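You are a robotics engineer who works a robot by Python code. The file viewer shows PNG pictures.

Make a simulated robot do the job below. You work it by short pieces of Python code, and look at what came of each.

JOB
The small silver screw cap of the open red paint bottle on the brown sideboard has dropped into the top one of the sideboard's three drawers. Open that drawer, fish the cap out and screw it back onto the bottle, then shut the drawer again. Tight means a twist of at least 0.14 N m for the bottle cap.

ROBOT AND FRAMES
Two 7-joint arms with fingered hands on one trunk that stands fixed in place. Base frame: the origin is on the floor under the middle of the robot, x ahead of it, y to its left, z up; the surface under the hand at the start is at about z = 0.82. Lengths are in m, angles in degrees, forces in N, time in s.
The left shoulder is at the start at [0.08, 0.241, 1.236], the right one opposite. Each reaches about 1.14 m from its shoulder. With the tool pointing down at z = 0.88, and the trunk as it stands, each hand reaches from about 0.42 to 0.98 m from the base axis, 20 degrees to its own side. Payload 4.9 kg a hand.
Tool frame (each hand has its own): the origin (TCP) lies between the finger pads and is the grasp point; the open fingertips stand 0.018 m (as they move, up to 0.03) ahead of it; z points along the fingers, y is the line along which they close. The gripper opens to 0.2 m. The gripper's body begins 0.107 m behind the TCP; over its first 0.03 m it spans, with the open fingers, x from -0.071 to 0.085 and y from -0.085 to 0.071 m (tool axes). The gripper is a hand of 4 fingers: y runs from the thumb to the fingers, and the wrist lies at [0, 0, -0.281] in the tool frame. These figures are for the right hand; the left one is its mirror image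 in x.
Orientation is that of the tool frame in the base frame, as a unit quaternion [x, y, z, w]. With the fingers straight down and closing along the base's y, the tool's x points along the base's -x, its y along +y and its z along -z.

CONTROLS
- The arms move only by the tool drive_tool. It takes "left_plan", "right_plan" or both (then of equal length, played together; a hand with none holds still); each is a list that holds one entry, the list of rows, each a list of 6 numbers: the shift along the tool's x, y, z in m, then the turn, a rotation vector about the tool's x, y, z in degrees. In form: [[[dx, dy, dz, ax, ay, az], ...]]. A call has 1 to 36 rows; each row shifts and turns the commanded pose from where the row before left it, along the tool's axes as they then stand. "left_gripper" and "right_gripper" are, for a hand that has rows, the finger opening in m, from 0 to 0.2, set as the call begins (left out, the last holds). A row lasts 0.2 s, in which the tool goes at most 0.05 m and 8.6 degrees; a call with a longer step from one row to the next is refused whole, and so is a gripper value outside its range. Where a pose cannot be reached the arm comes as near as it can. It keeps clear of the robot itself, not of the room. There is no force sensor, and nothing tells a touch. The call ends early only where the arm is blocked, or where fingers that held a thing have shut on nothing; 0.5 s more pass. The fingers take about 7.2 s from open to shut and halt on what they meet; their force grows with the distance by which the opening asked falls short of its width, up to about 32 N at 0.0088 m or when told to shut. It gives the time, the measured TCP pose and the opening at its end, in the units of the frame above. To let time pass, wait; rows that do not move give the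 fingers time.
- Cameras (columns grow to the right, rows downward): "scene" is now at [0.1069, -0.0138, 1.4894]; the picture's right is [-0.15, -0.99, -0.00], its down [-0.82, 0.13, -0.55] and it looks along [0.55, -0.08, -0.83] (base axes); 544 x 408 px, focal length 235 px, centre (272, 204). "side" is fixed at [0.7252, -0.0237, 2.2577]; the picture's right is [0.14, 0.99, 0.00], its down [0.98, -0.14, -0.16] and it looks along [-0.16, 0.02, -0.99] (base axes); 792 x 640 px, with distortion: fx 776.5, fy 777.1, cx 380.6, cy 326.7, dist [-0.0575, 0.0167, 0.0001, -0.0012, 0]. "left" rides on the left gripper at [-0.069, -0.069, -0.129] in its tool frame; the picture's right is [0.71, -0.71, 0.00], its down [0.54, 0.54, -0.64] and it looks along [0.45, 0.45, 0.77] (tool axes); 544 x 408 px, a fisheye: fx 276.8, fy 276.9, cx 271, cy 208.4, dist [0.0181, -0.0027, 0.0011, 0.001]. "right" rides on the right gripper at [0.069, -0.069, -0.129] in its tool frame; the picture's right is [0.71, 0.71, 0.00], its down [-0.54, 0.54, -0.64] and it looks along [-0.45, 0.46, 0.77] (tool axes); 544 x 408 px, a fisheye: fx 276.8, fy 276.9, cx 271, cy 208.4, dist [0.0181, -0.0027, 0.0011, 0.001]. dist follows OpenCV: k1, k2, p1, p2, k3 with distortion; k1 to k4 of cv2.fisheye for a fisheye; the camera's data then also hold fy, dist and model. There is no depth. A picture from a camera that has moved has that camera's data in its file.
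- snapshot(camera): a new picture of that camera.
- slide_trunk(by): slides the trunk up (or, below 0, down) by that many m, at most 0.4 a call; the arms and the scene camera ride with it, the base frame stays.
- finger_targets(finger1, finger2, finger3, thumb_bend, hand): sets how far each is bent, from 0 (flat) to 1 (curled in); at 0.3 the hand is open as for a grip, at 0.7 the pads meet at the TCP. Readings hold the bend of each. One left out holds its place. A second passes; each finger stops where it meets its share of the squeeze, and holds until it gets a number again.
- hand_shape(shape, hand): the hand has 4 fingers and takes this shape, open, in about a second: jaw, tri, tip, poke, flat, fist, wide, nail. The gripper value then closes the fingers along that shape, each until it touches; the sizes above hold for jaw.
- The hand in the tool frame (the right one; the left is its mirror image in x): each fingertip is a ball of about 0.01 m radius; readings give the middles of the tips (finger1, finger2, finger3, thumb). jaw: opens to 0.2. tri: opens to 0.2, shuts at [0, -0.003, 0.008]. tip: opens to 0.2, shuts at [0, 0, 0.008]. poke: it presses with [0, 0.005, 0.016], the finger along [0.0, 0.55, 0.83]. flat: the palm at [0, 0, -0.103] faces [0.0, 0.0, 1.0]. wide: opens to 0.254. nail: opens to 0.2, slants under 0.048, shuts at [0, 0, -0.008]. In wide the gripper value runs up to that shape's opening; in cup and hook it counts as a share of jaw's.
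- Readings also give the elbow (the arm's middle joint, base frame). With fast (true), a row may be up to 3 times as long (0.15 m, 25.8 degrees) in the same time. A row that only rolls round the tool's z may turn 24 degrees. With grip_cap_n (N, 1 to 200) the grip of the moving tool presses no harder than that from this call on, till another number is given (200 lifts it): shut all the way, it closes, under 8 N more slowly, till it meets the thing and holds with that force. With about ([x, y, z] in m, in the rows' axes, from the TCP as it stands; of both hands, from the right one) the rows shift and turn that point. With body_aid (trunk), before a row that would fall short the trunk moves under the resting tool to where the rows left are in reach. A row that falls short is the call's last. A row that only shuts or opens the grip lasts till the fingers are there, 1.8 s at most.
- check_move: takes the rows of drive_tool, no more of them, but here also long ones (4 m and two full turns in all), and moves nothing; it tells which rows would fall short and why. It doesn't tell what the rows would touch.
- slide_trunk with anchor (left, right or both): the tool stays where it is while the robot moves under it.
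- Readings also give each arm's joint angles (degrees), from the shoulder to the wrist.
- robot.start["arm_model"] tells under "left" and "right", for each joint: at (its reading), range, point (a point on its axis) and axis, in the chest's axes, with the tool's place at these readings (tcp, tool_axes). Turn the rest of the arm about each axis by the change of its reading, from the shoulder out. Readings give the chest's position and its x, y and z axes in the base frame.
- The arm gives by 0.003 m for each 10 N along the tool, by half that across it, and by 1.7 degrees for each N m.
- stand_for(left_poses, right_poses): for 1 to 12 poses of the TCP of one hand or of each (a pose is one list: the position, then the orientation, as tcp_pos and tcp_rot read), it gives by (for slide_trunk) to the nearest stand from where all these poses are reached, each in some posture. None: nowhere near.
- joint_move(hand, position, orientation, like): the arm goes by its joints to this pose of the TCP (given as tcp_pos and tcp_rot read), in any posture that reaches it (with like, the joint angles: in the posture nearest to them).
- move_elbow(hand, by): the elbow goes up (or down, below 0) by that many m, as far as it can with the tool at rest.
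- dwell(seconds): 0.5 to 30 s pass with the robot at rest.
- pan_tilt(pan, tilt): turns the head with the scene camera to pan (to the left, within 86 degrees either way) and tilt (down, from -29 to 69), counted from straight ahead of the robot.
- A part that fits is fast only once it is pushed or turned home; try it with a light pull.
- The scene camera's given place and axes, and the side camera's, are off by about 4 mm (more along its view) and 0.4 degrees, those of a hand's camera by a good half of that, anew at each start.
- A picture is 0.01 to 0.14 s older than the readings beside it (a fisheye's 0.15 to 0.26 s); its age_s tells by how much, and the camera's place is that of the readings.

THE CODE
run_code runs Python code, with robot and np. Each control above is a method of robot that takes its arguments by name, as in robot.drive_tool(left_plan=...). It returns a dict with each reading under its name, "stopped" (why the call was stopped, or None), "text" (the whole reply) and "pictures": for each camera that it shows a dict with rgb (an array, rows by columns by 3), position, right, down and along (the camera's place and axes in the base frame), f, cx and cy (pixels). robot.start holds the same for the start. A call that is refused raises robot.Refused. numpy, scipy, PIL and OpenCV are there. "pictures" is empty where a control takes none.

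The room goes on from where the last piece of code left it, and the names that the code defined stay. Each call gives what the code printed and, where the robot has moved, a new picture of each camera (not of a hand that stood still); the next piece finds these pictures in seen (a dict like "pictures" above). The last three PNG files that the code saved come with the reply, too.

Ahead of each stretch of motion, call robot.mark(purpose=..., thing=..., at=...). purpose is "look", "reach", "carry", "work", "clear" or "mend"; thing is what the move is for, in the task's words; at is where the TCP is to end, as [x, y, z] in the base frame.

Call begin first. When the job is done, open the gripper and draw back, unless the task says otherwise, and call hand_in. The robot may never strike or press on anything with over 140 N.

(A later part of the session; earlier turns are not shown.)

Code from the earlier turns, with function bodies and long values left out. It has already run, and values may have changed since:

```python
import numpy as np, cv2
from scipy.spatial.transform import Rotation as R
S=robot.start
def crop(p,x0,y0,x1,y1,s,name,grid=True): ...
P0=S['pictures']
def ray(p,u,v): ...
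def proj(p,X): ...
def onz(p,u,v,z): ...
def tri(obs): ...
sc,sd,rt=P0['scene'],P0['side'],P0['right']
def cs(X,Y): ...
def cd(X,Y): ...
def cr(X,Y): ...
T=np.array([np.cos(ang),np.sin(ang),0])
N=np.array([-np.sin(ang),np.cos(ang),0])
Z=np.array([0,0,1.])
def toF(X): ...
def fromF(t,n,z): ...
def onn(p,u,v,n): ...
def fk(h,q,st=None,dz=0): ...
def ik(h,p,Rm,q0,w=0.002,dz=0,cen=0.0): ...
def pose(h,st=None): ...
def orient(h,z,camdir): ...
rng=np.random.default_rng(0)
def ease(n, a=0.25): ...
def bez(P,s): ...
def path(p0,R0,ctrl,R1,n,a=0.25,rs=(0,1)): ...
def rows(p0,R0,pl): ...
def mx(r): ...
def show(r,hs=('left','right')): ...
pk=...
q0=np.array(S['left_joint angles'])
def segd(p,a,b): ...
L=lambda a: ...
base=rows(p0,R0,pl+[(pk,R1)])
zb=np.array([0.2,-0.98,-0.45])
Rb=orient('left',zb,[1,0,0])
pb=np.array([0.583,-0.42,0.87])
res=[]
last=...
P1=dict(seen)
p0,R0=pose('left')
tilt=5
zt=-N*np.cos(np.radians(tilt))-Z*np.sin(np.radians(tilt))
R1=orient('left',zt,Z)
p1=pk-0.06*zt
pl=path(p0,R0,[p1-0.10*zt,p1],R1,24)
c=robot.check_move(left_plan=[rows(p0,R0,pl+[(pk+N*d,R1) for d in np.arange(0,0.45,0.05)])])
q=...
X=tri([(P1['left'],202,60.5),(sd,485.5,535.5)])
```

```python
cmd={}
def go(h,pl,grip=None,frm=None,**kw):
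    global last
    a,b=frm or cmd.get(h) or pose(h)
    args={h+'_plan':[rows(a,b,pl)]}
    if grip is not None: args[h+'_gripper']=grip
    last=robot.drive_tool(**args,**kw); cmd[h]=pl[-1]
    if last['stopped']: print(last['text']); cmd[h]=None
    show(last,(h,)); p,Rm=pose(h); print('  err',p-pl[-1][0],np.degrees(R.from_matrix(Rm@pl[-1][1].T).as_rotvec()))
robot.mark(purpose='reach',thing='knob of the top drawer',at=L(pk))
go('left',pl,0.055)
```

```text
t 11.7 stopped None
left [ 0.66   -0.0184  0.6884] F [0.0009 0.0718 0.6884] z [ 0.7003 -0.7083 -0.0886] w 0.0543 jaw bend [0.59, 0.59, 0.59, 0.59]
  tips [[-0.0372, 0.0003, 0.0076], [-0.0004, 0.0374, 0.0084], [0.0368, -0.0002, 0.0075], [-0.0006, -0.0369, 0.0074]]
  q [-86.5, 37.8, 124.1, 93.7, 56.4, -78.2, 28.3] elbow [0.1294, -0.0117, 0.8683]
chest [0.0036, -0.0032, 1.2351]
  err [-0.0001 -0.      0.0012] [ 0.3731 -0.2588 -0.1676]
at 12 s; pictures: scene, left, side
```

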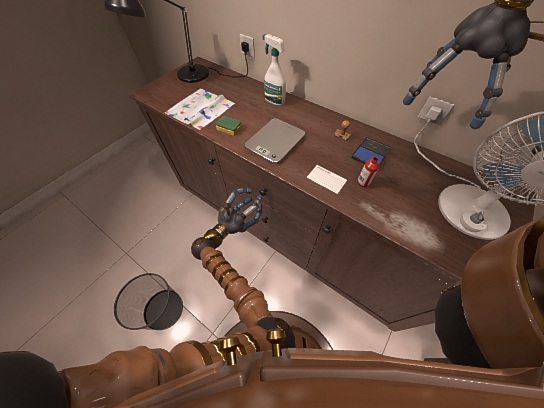

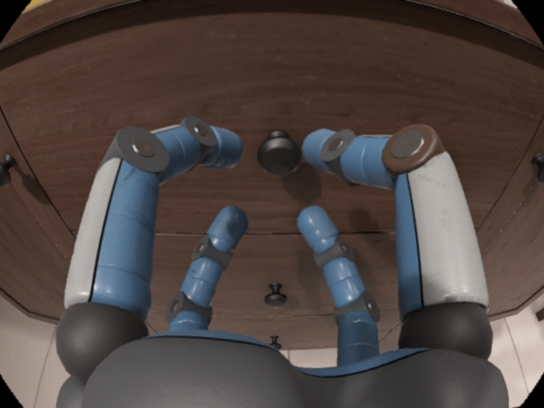

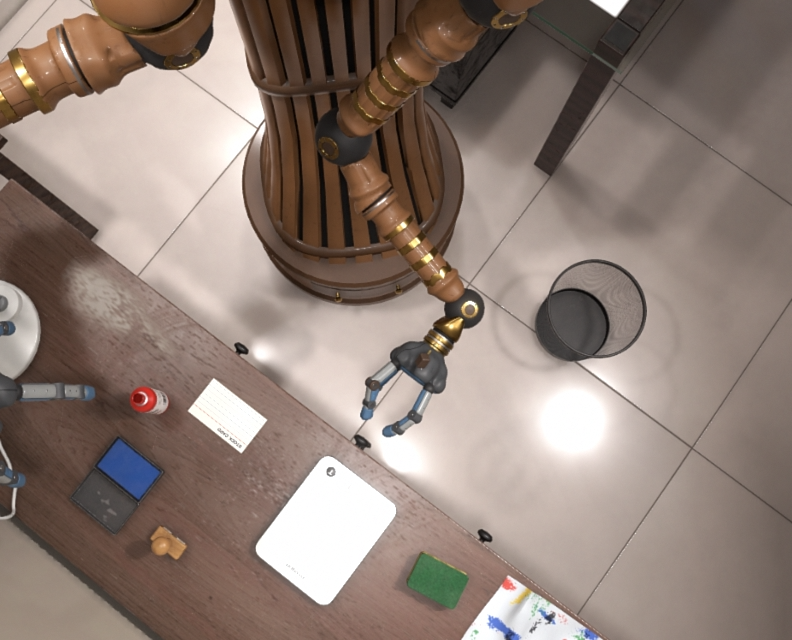

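```python
P2=dict(seen)
crop(P2['left'],240,115,320,190,10,'a.png'); crop(P2['side'],230,0,540,460,3,'b.png'); crop(P2['side'],340,380,420,460,10,'c.png')
print(proj(sd,[[0,0,0],[0,0,0.5],[0,0,0.87],[0.129,-0.012,0.868]]))
a,b=cmd['left']
c=robot.check_move(left_plan=[rows(a,b,[(pk+N*d,R1) for d in np.arange(0,0.45,0.025)])]); print(c['text'])
def tipsw(h,st=None):
    st=st or last; p,Rm=pose(h,st); return p+np.array(st[h+'_fingertips'])@Rm.T
print(proj(P2['left'],tipsw('left')),proj(P2['side'],tipsw('left')),proj(P2['scene'],tipsw('left')))
X=tri([(P2['left'],279.3,155.5),cd(1050,487)]); print(X,toF(X[0]))
```

```text
[[355.3209 208.1514]
 [348.6053 143.8729]
 [340.8097  69.305 ]
 [343.3462 133.0759]]
left hand would fall short: row 13, 14, 15, 16, 17, 18 (row 13: joint 3, 6 at its end (1 is at the shoulder); short by 0.014 m and 0.0 degrees; another posture of the arm reaches the last pose; with body_aid the robot looks for a place from which the rows are in reach)
left fingertips at the last pose, as now bent (base frame): [[0.43, 0.253, 0.71], [0.427, 0.256, 0.657], [0.39, 0.219, 0.657], [0.393, 0.216, 0.709]]
[[227.0617 149.3665]
 [234.0791 218.1219]
 [312.7375 218.8448]
 [320.5637 149.1972]] [[386.2376 428.9097]
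 [387.4353 428.2839]
 [367.1646 412.1195]
 [365.3487 412.6986]] [[249.0557 192.2683]
 [249.3927 200.0107]
 [258.9466 206.3246]
 [258.9982 198.5023]]
(array([ 0.7001, -0.0607,  0.6764]), [0.0032, 0.0032]) [-0.0004  0.0136  0.6764]
at 12 s; pictures: scene, side, a.png, b.png, c.png
```

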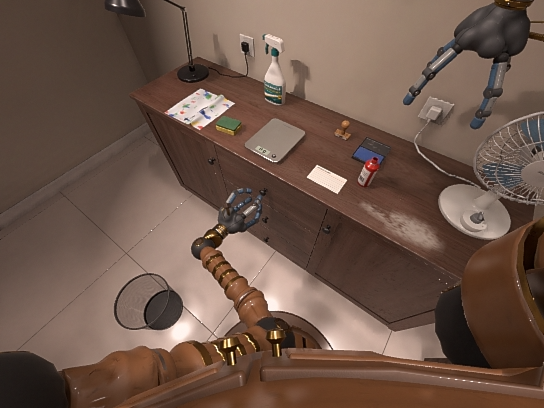

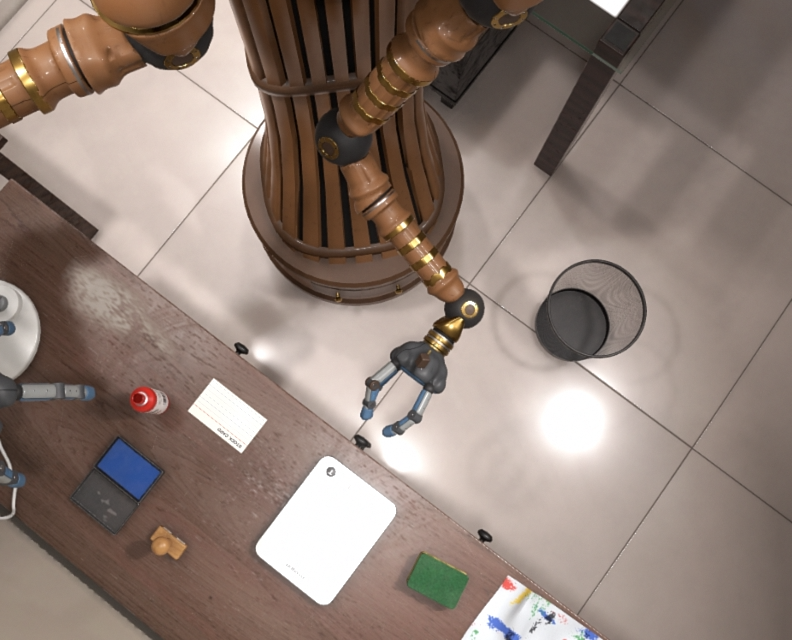

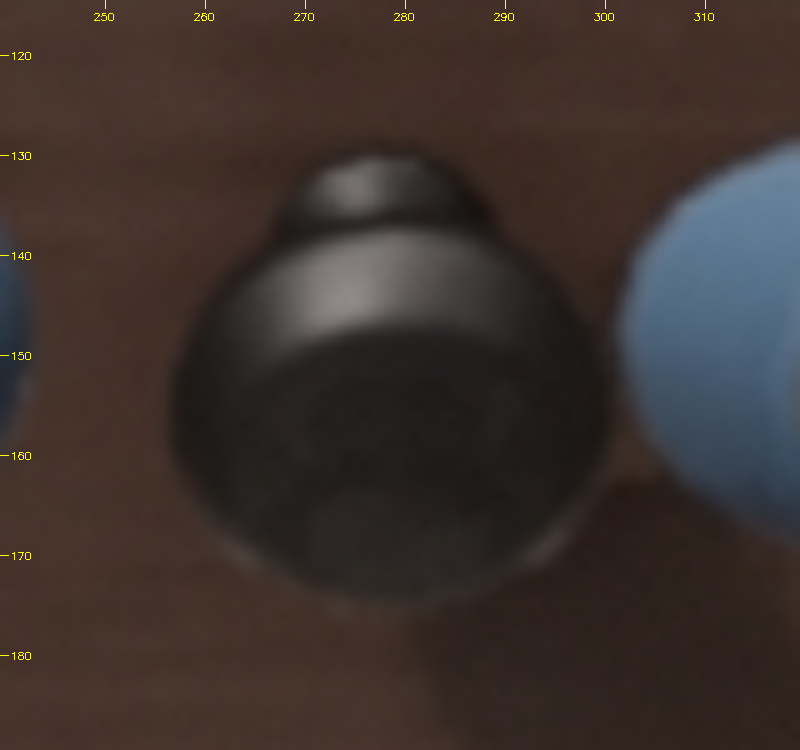

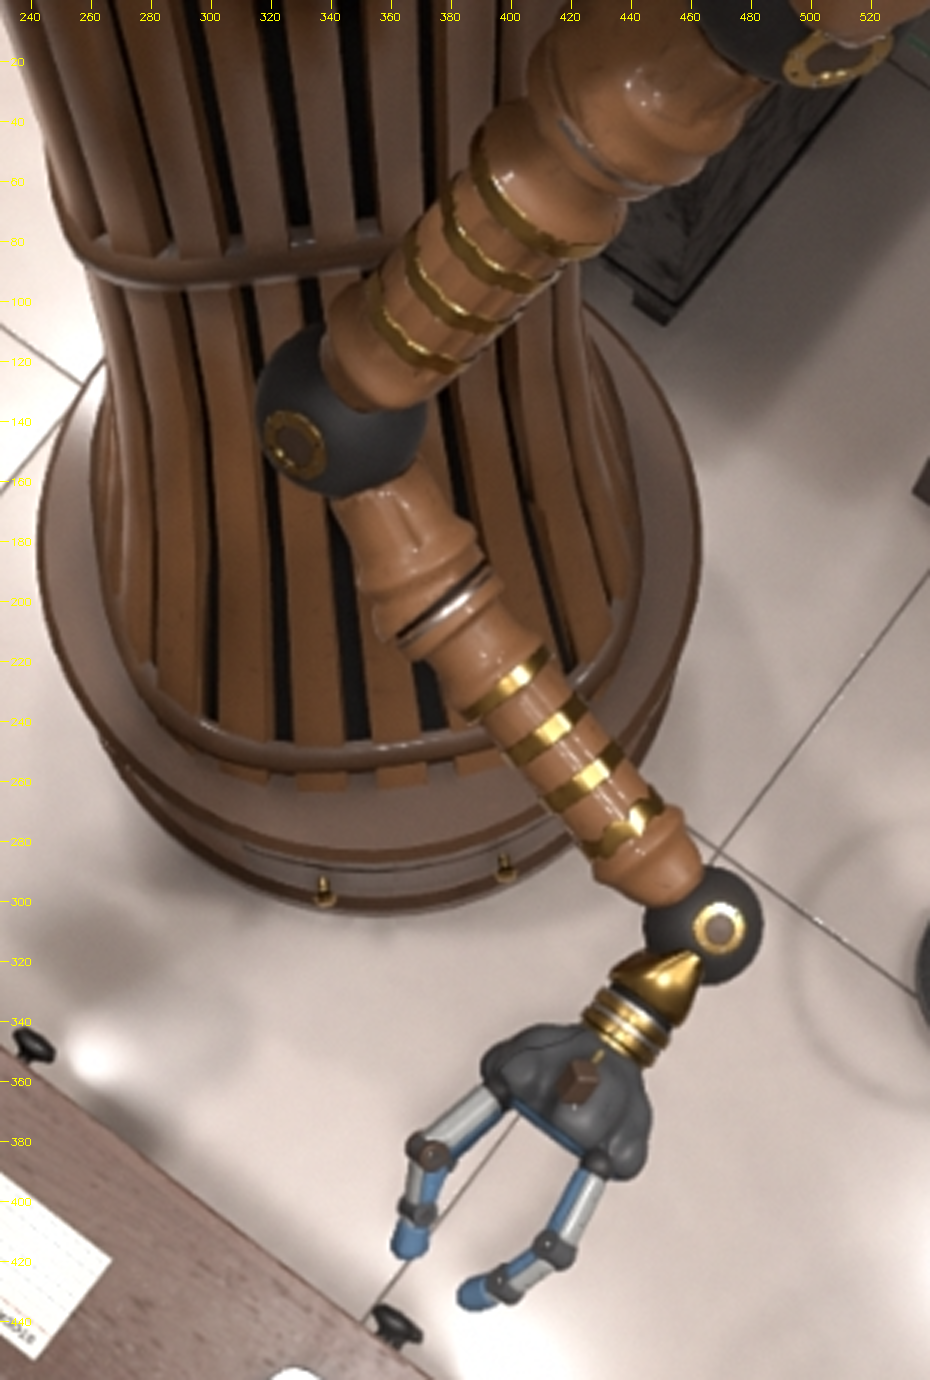

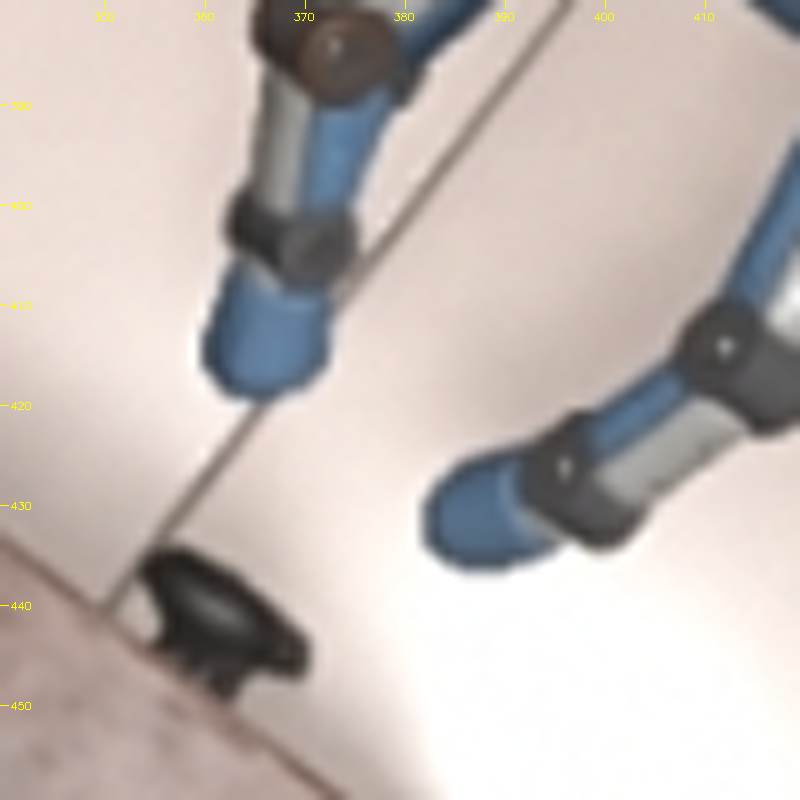

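```python
print('face',toF(onz(P2['left'],278,139,0.6765)),'knob',toF(onn(P2['left'],279.3,155.8,0.014)))
pk=fromF(-0.0035,0.0125,0.6765)
a,b=cmd['left']
robot.mark(purpose='reach',thing='knob of the top drawer',at=L(pk))
go('left',path(a,b,[pk+0.025*N,pk],R1,7),0.048)
go('left',[(pk,R1)],0.0)
```

```text
face [-0.0032 -0.0113  0.6765] knob [-0.0037  0.014   0.6764]
t 13.5 stopped None
left [ 0.6992 -0.062   0.6763] F [-0.002   0.0133  0.6763] z [ 0.6983 -0.7103 -0.0886] w 0.0482 jaw bend [0.61, 0.61, 0.61, 0.6]
  tips [[-0.0334, -0.0002, 0.0075], [0.0004, 0.0329, 0.0083], [0.0325, -0.0003, 0.0077], [-0.0002, -0.0345, 0.0077]]
  q [-81.8, 38.2, 116.8, 85.9, 55.3, -72.2, 25.7] elbow [0.1544, -0.0118, 0.8721]
chest [0.0036, -0.0031, 1.2355]
  err [ 0.0005  0.0016 -0.0002] [ 0.1498 -0.0348 -0.302 ]
t 15.2 stopped None
left [ 0.7006 -0.0654  0.6784] F [-0.0034  0.0099  0.6784] z [ 0.6963 -0.7141 -0.0722] w 0.0262 jaw bend [0.68, 0.66, 0.67, 0.65]
  tips [[-0.0183, 0.0019, 0.0049], [-0.0012, 0.021, 0.0077], [0.0197, -0.0002, 0.0068], [0.0, -0.0172, 0.0059]]
  q [-81.3, 38.2, 116.5, 85.0, 56.1, -72.3, 24.9] elbow [0.1585, -0.0149, 0.8727]
chest [0.0038, -0.0037, 1.2356]
  err [ 0.0019 -0.0018  0.0019] [-0.3538 -0.8648 -0.5558]
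at 15 s; pictures: scene, left, side
```

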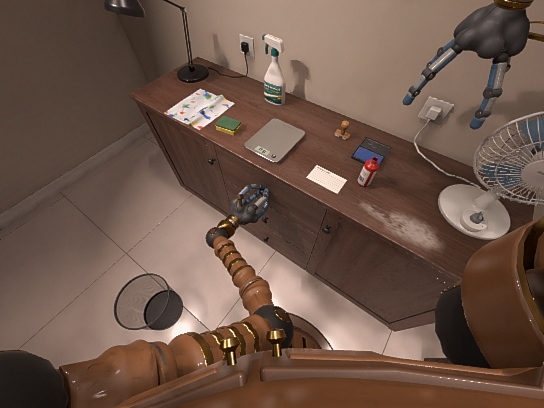

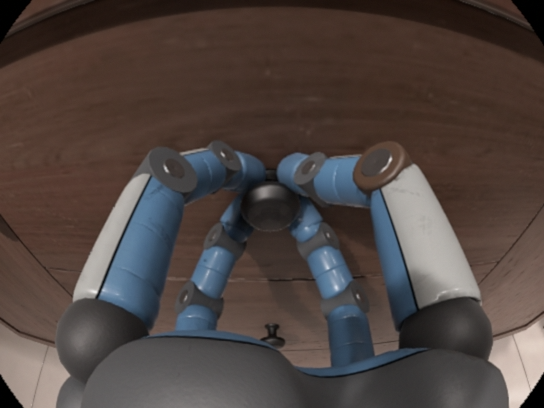

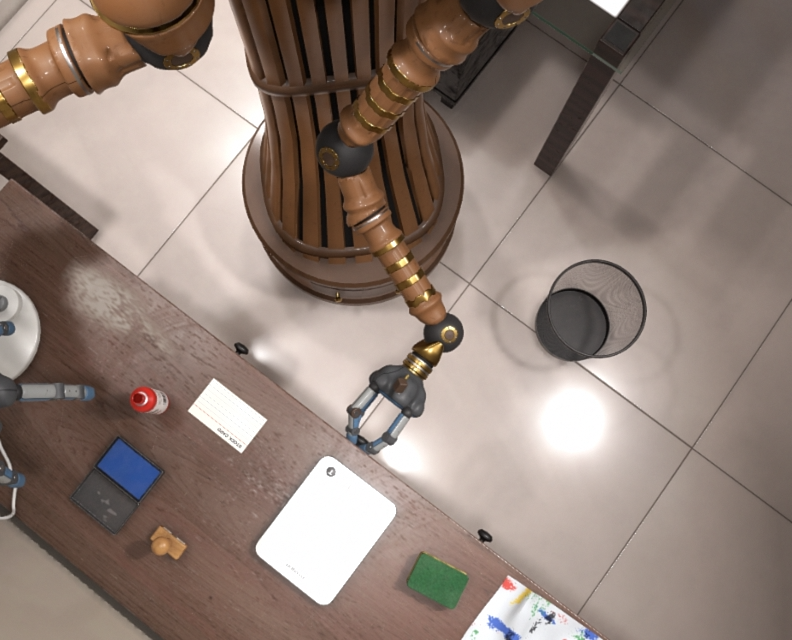

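```python
pe=pk+0.22*N
robot.mark(purpose='work',thing='top drawer',at=L(pe))
go('left',path(pk,R1,[pe],R1,18))
```

```text
t 19.1 stopped None
left [0.5473 0.0865 0.6783] F [-0.0052  0.2257  0.6783] z [ 0.693  -0.7177 -0.0688] w 0.0261 jaw bend [0.68, 0.66, 0.67, 0.65]
  tips [[-0.0183, 0.0019, 0.0049], [-0.0012, 0.021, 0.0077], [0.0197, -0.0002, 0.0068], [0.0, -0.0172, 0.0059]]
  q [-90.2, 37.0, 143.4, 102.4, 61.9, -96.6, 26.6] elbow [0.1052, -0.0023, 0.8612]
chest [0.0047, -0.0041, 1.2352]
  err [ 0.0036 -0.006   0.0018] [-0.4683 -1.0286 -0.8341]
at 19 s; pictures: scene, left, side
```

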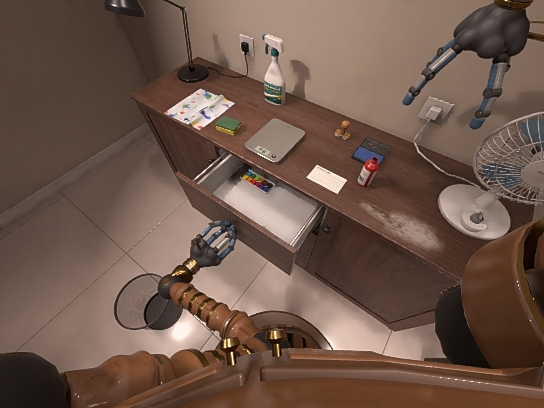

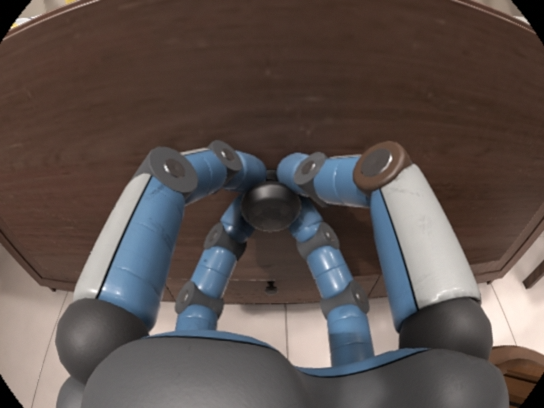

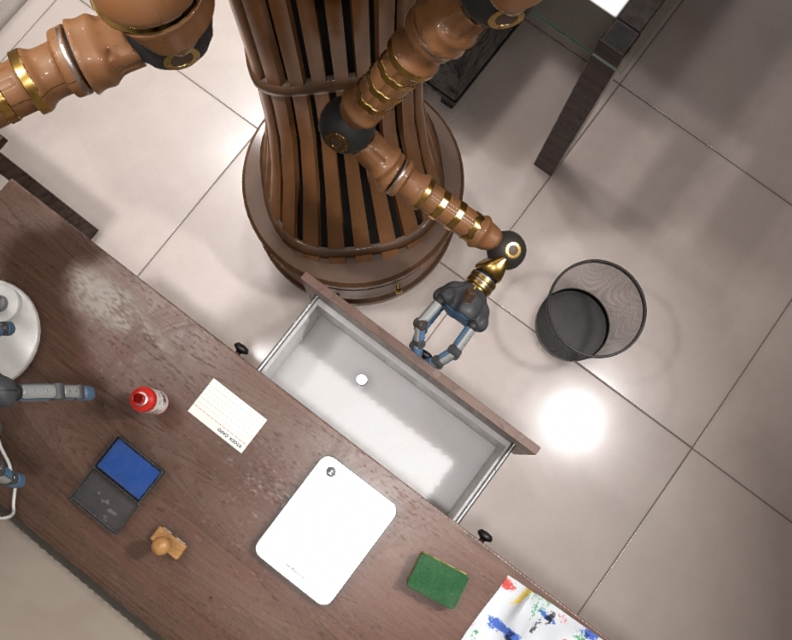

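```python
P3=dict(seen)
crop(P3['side'],240,255,560,535,4,'a.png'); crop(P3['scene'],170,140,340,285,7,'b.png'); crop(P3['side'],342,360,382,400,20,'c.png')
for z in (0.58,0.6,0.62): print(toF(onz(P3['side'],362,379.5,z)))
```

```text
[-0.0803  0.118   0.58  ]
[-0.0788  0.1169  0.6   ]
[-0.0773  0.1157  0.62  ]
at 19 s; pictures: a.png, b.png, c.png
```

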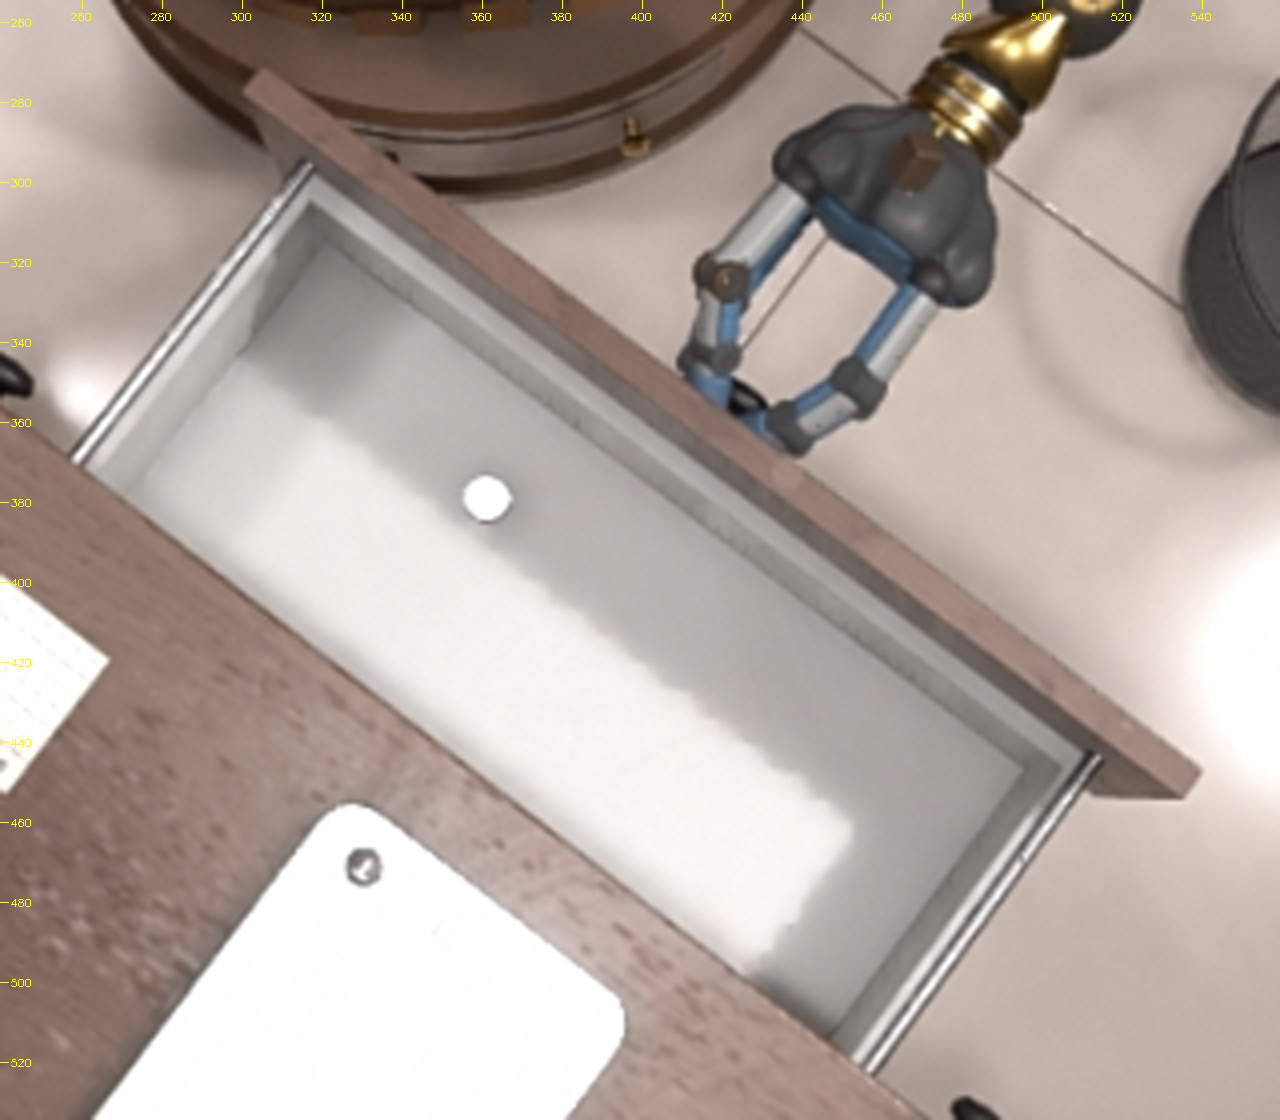

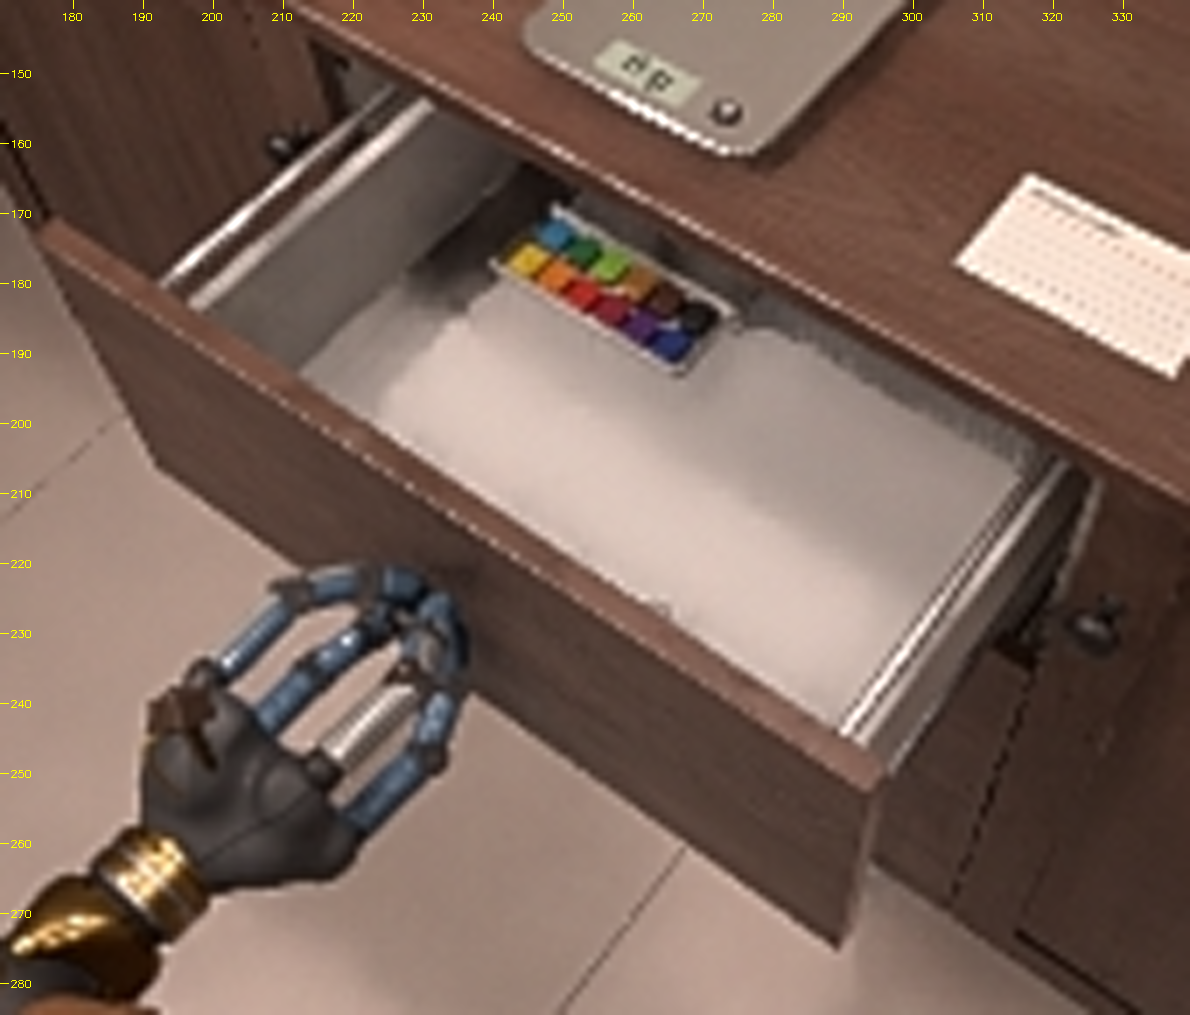

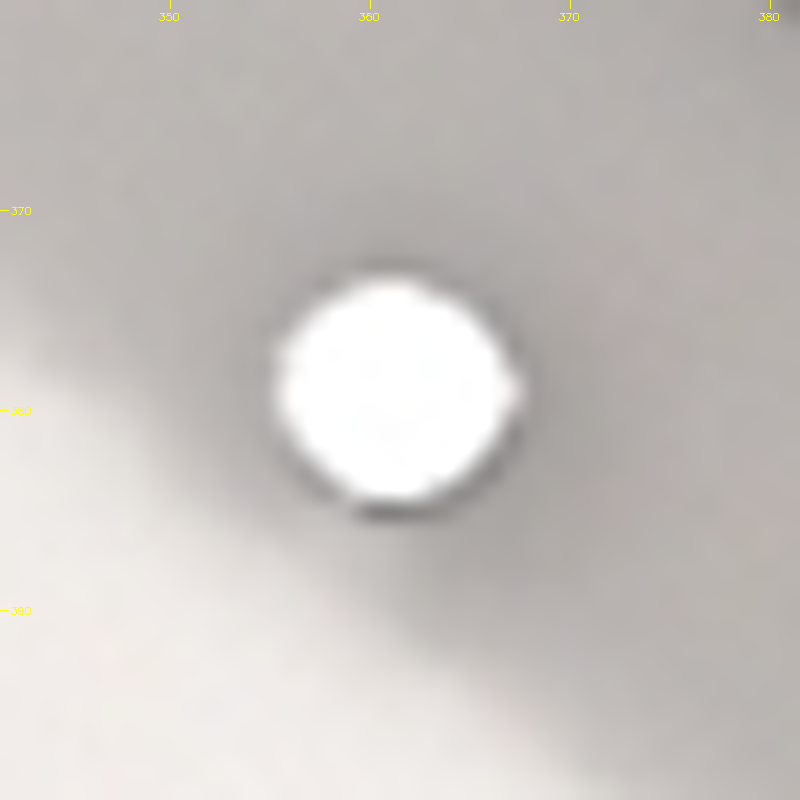

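```python
s3,c3=P3['side'],P3['scene']
A=lambda X,Y:(s3,240+X/4-.5,255+Y/4-.5); B=lambda X,Y:(c3,170+X/7-.5,140+Y/7-.5)
for z in (0.57,0.58,0.59,0.60,0.61): print(z,toF(onz(*A(1024,768),z)),toF(onz(*A(322,235),z)),toF(onz(*B(300,372),z)),toF(onz(*B(405,278),z)),'cap far edge',toF(onz(*B(661,602),z)))
for z in (0.68,0.70,0.72,0.74): print(z,toF(onz(*A(1063,768),z)),toF(onz(*A(310,203),z)),toF(onz(*B(203,310),z)),toF(onz(*B(437,107),z)))
for a_,b_ in [((1202,773),(37,238)),((1183,799),(55,220)),((263,67),(873,792)),((245,92),(884,768))]:
    X=tri([A(*a_),B(*b_)]); print(toF(X[0]),X[1])
print('cap',toF(onz(s3,361.2,379,0.6)))
r=robot.snapshot(camera='left'); print(r['text']); print(r['pictures']['left']['position'],P3['left']['position'])
pl_,Rl_=pose('left'); print(pl_+Rl_@(pose('left',S)[1].T@(P0['left']['position']-pose('left',S)[0])))
# hand outline in tool axes
for nm,(X,Y),z in [('palmR',(773,162),0.735),('palmL',(990,290),0.735),('knR',(695,268),0.725),('knL',(885,402),0.725),('k2R',(679,358),0.70),('k2L',(805,448),0.70)]:
    print(nm,toF(onz(*A(X,Y),z))-toF(pl_))
crop(c3,250,212,280,240,25,'c.png')
```

```text
0.57 [0.2359 0.178  0.57  ] [-0.2439  0.1786  0.57  ] [0.2469 0.0941 0.57  ] [ 0.2453 -0.0117  0.57  ] cap far edge [-0.0654  0.0886  0.57  ]
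0.58 [0.2348 0.1771 0.58  ] [-0.2422  0.1776  0.58  ] [0.2399 0.0981 0.58  ] [ 0.2384 -0.0065  0.58  ] cap far edge [-0.069   0.0927  0.58  ]
0.59 [0.2337 0.1761 0.59  ] [-0.2405  0.1767  0.59  ] [0.233  0.1022 0.59  ] [ 0.2314 -0.0013  0.59  ] cap far edge [-0.0725  0.0968  0.59  ]
0.6 [0.2325 0.1752 0.6   ] [-0.2388  0.1758  0.6   ] [0.2261 0.1062 0.6   ] [0.2245 0.0038 0.6   ] cap far edge [-0.076   0.1009  0.6   ]
0.61 [0.2314 0.1743 0.61  ] [-0.2371  0.1749  0.61  ] [0.2191 0.1102 0.61  ] [0.2176 0.009  0.61  ] cap far edge [-0.0796  0.105   0.61  ]
0.68 [0.2391 0.1797 0.68  ] [-0.2404  0.1778  0.68  ] [0.2539 0.1397 0.68  ] [ 0.2545 -0.0804  0.68  ]
0.7 [0.2366 0.1777 0.7   ] [-0.2368  0.1759  0.7   ] [0.238  0.1477 0.7   ] [ 0.2386 -0.067   0.7   ]
0.72 [0.2341 0.1757 0.72  ] [-0.2332  0.1739  0.72  ] [0.2221 0.1557 0.72  ] [ 0.2227 -0.0535  0.72  ]
0.74 [0.2317 0.1737 0.74  ] [-0.2296  0.1719  0.74  ] [0.2061 0.1638 0.74  ] [ 0.2067 -0.0401  0.74  ]
[0.2779 0.2049 0.7923] [0.0014, 0.0014]
[0.2779 0.1901 0.794 ] [0.0007, 0.0007]
[-0.2792  0.2036  0.8003] [0.0018, 0.0018]
[-0.2777  0.1897  0.7987] [0.0004, 0.0004]
cap [-0.0808  0.1167  0.6   ]
taken
[0.4628 0.1748 0.7852] [0.4628 0.1748 0.7852]
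[0.463  0.1739 0.7859]
palmR [-0.0541  0.1033  0.0567]
palmL [0.0705 0.1168 0.0567]
knR [-0.0535  0.0384  0.0467]
knL [0.0622 0.0417 0.0467]
k2R [-0.0339  0.0005  0.0217]
k2L [0.0441 0.0025 0.0217]
at 19 s; pictures: c.png
```

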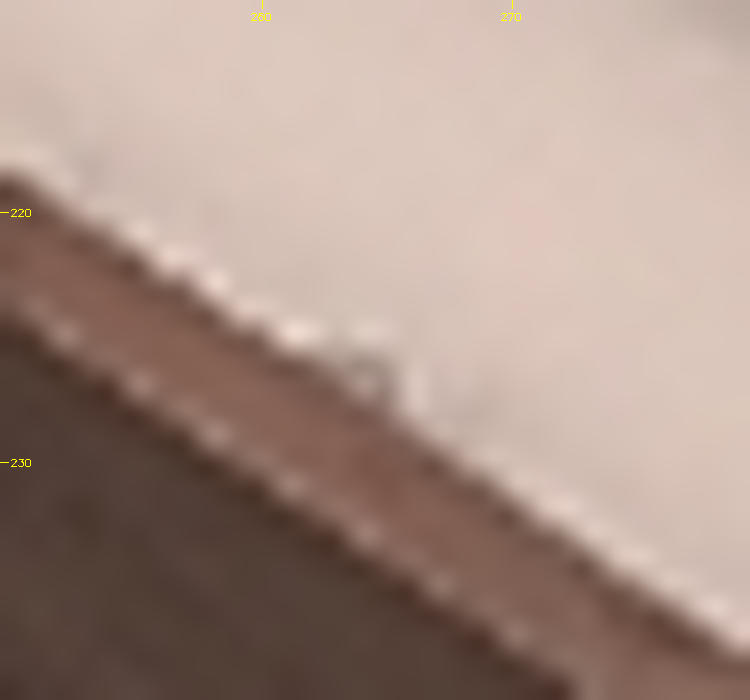

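```python
crop(c3,420,90,544,260,6,'a.png'); crop(s3,0,230,120,420,5,'b.png')
print('fan base',onz(c3,474,211,0.84),toF(onz(c3,474,211,0.84)))
for z in (1.0,1.05,1.1,1.15): print(z,onz(c3,530,163,z),toF(onz(c3,530,163,z)),onz(c3,475,165,z),onz(c3,544,114,z))
capF=np.array([-0.083,0.1175]); 
pr0,Rr0=pose('right')
def simarm(h,pl,every=3,cen=0.0,q=None):
    q=np.array(last[h+'_joint angles']) if q is None else q
    for i,(p,Rm) in enumerate(pl):
        q,e=ik(h,p,Rm,q,w=0.02,cen=cen)
        if i%every==every-1 or i==len(pl)-1: print(i,q.round(0),round(e,4),'elbow',fk(h,q)[2][3])
    return q
zr=-Z*np.cos(np.radians(5))+N*np.sin(np.radians(5))
for cdn in (-T,T):
    Rg=orient('right',zr,cdn); pg=fromF(capF[0],capF[1]-0.004,0.61); pa=pg-zr*0.25
    pl=path(pr0,Rr0,[pa+[0,-0.05,0.3],pa],Rg,24)
    print(np.degrees(R.from_matrix(Rr0.T@Rg).as_rotvec()))
    simarm('right',pl+path(pa,Rg,[pg],Rg,9),4)
    print(robot.check_move(right_plan=[rows(pr0,Rr0,pl+[(pg,Rg)])])['text'])
```

```text
fan base [ 0.4038 -0.7241  0.84  ] [-0.6782 -0.2484  0.84  ]
1.0 [ 0.4521 -0.8044  1.    ] [-0.7005 -0.3394  1.    ] [ 0.469  -0.6469  1.    ] [ 0.6438 -1.0171  1.    ]
1.05 [ 0.4167 -0.724   1.05  ] [-0.6689 -0.2574  1.05  ] [ 0.4319 -0.5825  1.05  ] [ 0.5889 -0.9149  1.05  ]
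1.1 [ 0.3814 -0.6435  1.1   ] [-0.6373 -0.1754  1.1   ] [ 0.3948 -0.5181  1.1   ] [ 0.5339 -0.8128  1.1   ]
1.15 [ 0.346  -0.5631  1.15  ] [-0.6057 -0.0934  1.15  ] [ 0.3577 -0.4537  1.15  ] [ 0.479  -0.7106  1.15  ]
[-3.4238  3.4181  0.0853]
3 [  73.   90.  -65.  103.   97. -115.  -58.] 0.0 elbow [ 0.2471 -0.6589  1.2526]
7 [  65.   90.  -66.  110.  101. -112.  -41.] 0.0 elbow [ 0.3057 -0.63    1.2548]
11 [  53.   89.  -70.  115.  101. -107.  -26.] 0.0 elbow [ 0.3791 -0.577   1.2449]
15 [  42.   85.  -78.  115.   94. -101.  -17.] 0.0 elbow [ 0.4358 -0.5141  1.204 ]
19 [ 37.  78. -88. 112.  84. -95. -15.] 0.0 elbow [ 0.4527 -0.4743  1.1421]
23 [ 37.  75. -91. 111.  80. -92. -16.] 0.0 elbow [ 0.451  -0.4659  1.118 ]
27 [ 36.  69. -99. 107.  71. -85. -18.] 0.0 elbow [ 0.4365 -0.4553  1.0651]
31 [  35.   60. -107.   96.   63.  -76.  -21.] 0.0 elbow [ 0.4165 -0.4281  1.0034]
32 [  35.   60. -108.   95.   62.  -76.  -22.] 0.0 elbow [ 0.4152 -0.4259  0.9998]
every row is in reach
right fingertips at the last pose, as now bent (base frame): [[0.461, -0.048, 0.61], [0.569, 0.061, 0.61], [0.678, -0.047, 0.597], [0.569, -0.157, 0.597]]
[  -5.365    -5.3739 -179.7544]
3 [  73.   89.  -64.  103.   96. -115.  -71.] 0.0 elbow [ 0.2463 -0.6593  1.2481]
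7 [  64.   87.  -63.  111.   99. -114.  -91.] 0.0 elbow [ 0.3064 -0.6301  1.2337]
11 [  52.   84.  -66.  116.   97. -111. -116.] 0.0 elbow [ 0.3813 -0.5738  1.2058]
15 [  42.   79.  -74.  116.   90. -106. -147.] 0.0 elbow [ 0.4329 -0.5091  1.1592]
19 [  36.   96. -101.  116.   90.  -75. -172.] 0.2251 elbow [ 0.4647 -0.4703  1.2728]
23 [  20.  119. -131.  121.   90.  -39. -172.] 0.4413 elbow [ 0.4683 -0.3541  1.4299]
27 [   9.  114. -147.  113.   88.  -26. -172.] 0.2918 elbow [ 0.5011 -0.2854  1.3834]
31 [   9.   96. -147.  101.   80.  -30. -172.] 0.203 elbow [ 0.5259 -0.2891  1.2464]
32 [   9.   95. -147.  100.   79.  -30. -172.] 0.2015 elbow [ 0.5261 -0.2889  1.2381]
right hand would fall short: row 20, 21, 22, 23, 24, 25 (row 20: joint 7 at its end (1 is at the shoulder); short by 0.026 m and 9.0 degrees; another posture of the arm reaches the last pose; with body_aid the robot looks for a place from which the rows are in reach)
right fingertips at the last pose, as now bent (base frame): [[0.678, -0.047, 0.597], [0.569, -0.156, 0.597], [0.461, -0.048, 0.61], [0.57, 0.062, 0.61]]
at 19 s; pictures: scene, side, a.png, b.png
```

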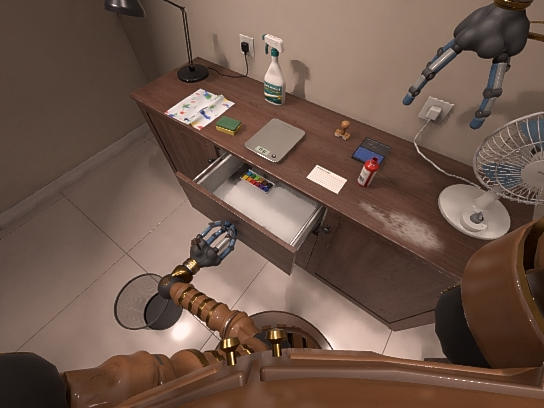

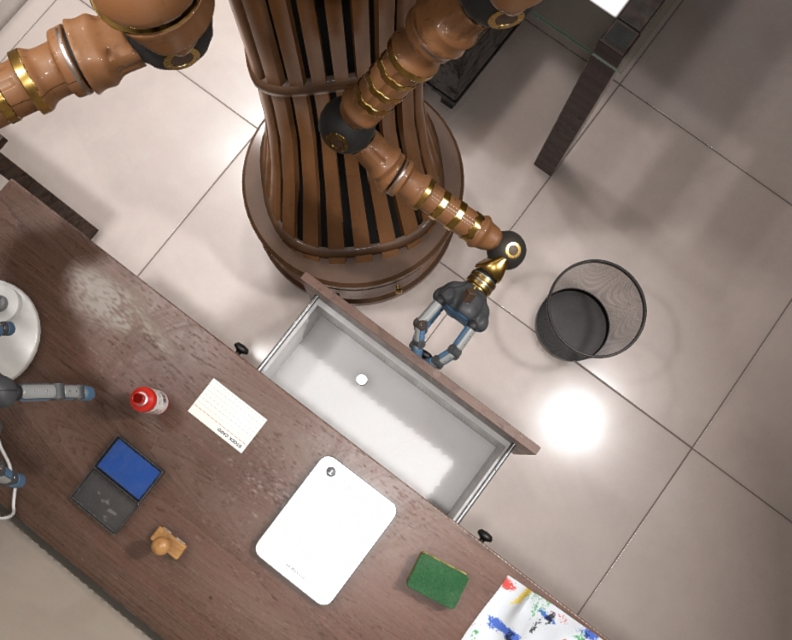

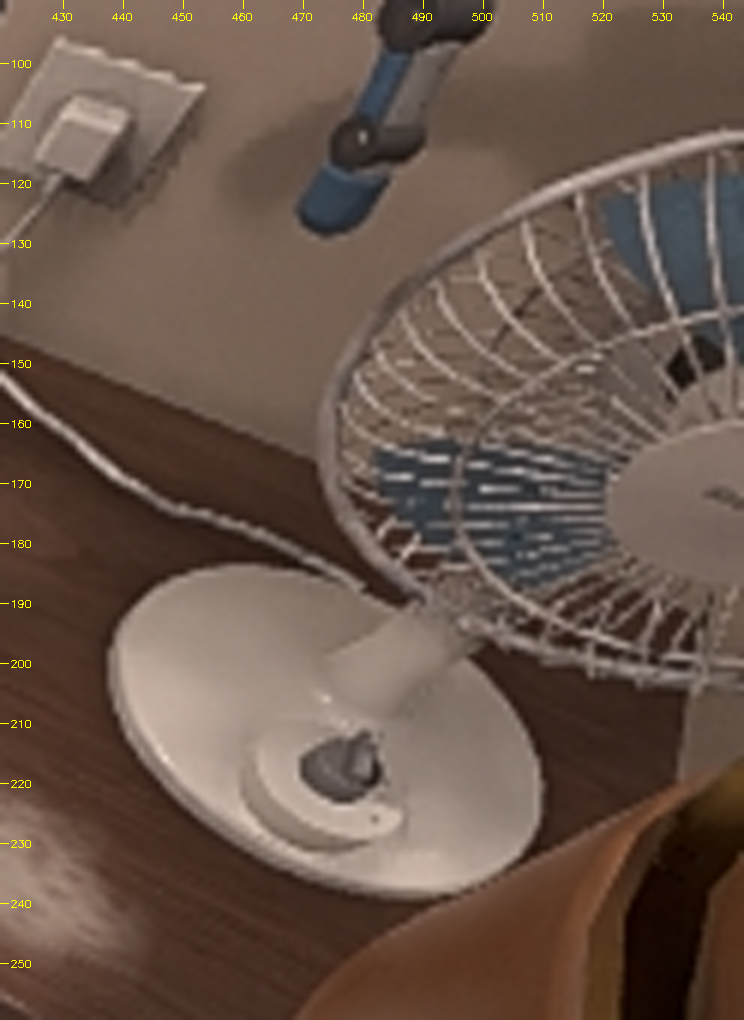

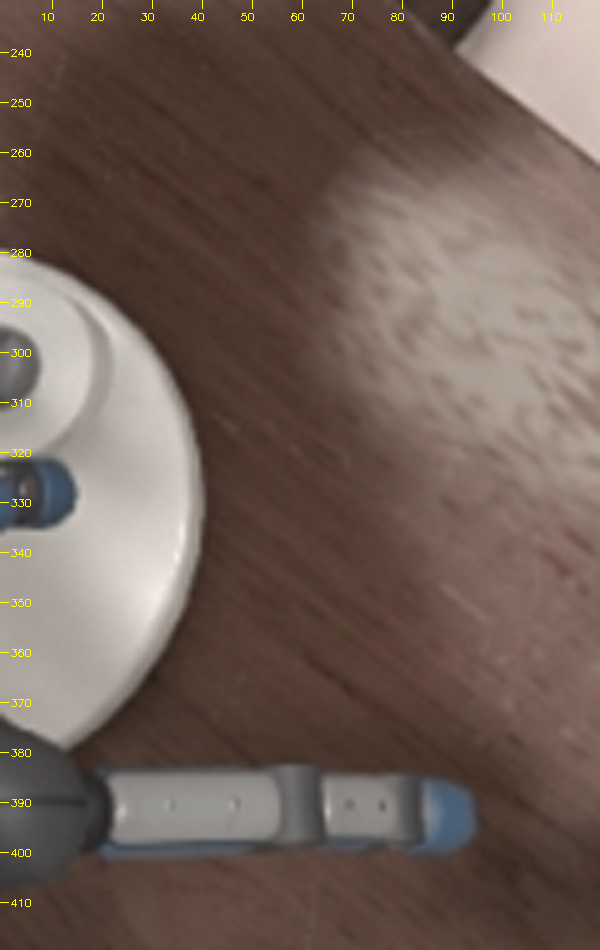

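```python
def go2(pll,plr,gl=None,gr=None,**kw):
    global last
    args={}
    for h,pl,g in (('left',pll,gl),('right',plr,gr)):
        a,b=cmd.get(h) or pose(h); args[h+'_plan']=[rows(a,b,pl)]
        if g is not None: args[h+'_gripper']=g
    last=robot.drive_tool(**args,**kw); cmd['left']=pll[-1]; cmd['right']=plr[-1]
    if last['stopped']: print(last['text']); cmd.clear()
    show(last)
    for h,pl in (('left',pll),('right',plr)):
        p,Rm=pose(h); print(h,'err',p-pl[-1][0],np.degrees(R.from_matrix(Rm@pl[-1][1].T).as_rotvec()))
Rg=orient('right',zr,-T); pg=fromF(capF[0],capF[1]-0.004,0.61); pa=pg-zr*0.12
plr=path(pr0,Rr0,[pg+[0.02,-0.10,0.52],pg+[0.01,-0.01,0.36],pa],Rg,32)
print(mx(rows(pr0,Rr0,plr))); print([toF(p).round(2) for p,_ in plr[::3]])
robot.mark(purpose='reach',thing='silver screw cap in the top drawer',at=L(pg))
go2([cmd['left']]*32,plr,0.055,0.038)
```

```text
(np.float64(0.0307), np.float64(0.2))
[array([-0.42, -0.25,  1.15]), array([-0.4 , -0.23,  1.15]), array([-0.36, -0.18,  1.14]), array([-0.29, -0.12,  1.13]), array([-0.23, -0.06,  1.1 ]), array([-0.17,  0.  ,  1.06]), array([-0.13,  0.05,  0.99]), array([-0.1 ,  0.08,  0.91]), array([-0.09,  0.1 ,  0.82]), array([-0.08,  0.1 ,  0.76]), array([-0.08,  0.1 ,  0.73])]
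t 26.6 stopped None
left [0.5441 0.0931 0.677 ] F [-0.0028  0.2326  0.677 ] z [ 0.7004 -0.7081 -0.0896] w 0.0563 jaw bend [0.59, 0.59, 0.59, 0.59]
  tips [[-0.037, 0.0005, 0.0074], [0.0004, 0.0375, 0.0077], [0.0377, 0.0002, 0.008], [-0.0007, -0.0374, 0.0069]]
  q [-91.0, 37.1, 144.3, 103.7, 61.3, -96.2, 27.2] elbow [0.1009, -0.002, 0.858]
right [ 0.577  -0.0546  0.7314] F [-0.0835  0.1046  0.7314] z [-0.0561  0.0598 -0.9966] w 0.0375 jaw bend [0.63, 0.63, 0.63, 0.62]
  tips [[0.0279, 0.0003, 0.0079], [0.0003, 0.0277, 0.0082], [-0.0275, 0.0, 0.0081], [-0.0009, -0.0294, 0.0079]]
  q [32.5, 80.9, -111.7, 106.6, 78.4, -69.6, -13.2] elbow [0.4695, -0.447, 1.1487]
chest [0.0045, -0.0007, 1.2354]
left err [0.0004 0.0006 0.0005] [ 0.3187 -0.1196 -0.138 ]
right err [-0.0015  0.0008  0.0019] [-0.0899 -0.3323  0.4219]
at 27 s; pictures: scene, right, left, side
```

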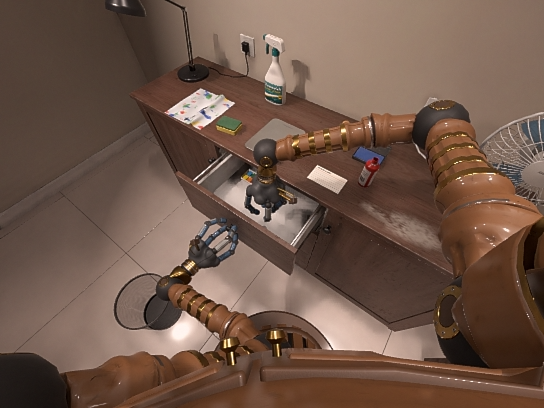

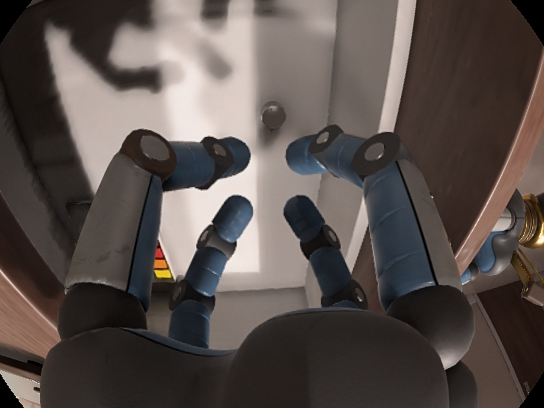

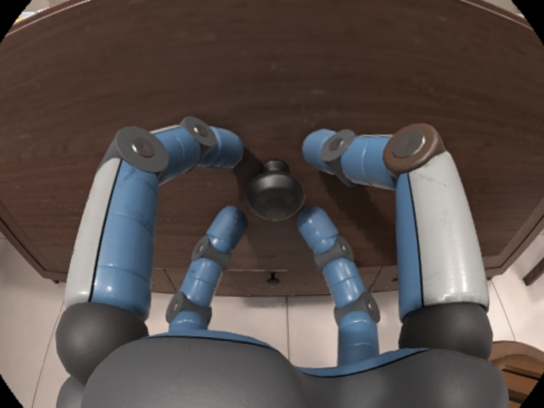

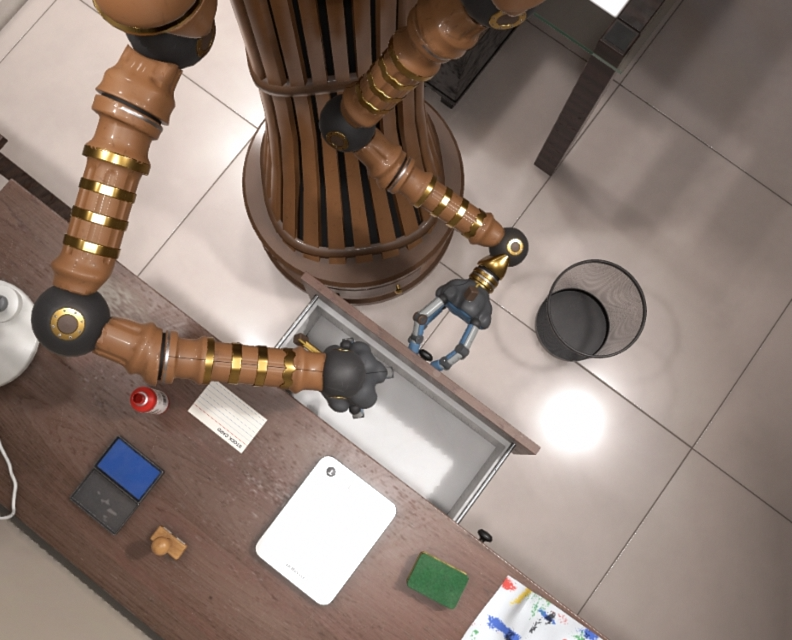

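```python
P4=dict(seen); st4=last
def avg(cam,n=6):
    ps=[robot.snapshot(camera=cam)['pictures'][cam] for _ in range(n)]
    p=dict(ps[-1]); p['rgb']=np.mean([q['rgb'].astype(float) for q in ps],0); return p
r4=avg('right')
def stretch(p,lo,hi):
    return np.clip((p['rgb'].astype(float)-lo)*255/(hi-lo),0,255)
crop(stretch(r4,40,200),248,92,298,142,18,'a.png'); crop(r4,200,110,350,260,6,'b.png')
print(proj(r4,tipsw('right')))
X=tri([(r4,273,114.5),(s3,361.2,379)]); print(X,toF(X[0]))
```

```text
[[304.3678 156.6394]
 [299.8387 208.3789]
 [240.1035 208.6034]
 [232.0896 155.7892]]
(array([ 0.5696, -0.0435,  0.5985]), [0.0009, 0.0009]) [-0.081   0.1177  0.5985]
at 27 s; pictures: a.png, b.png
```

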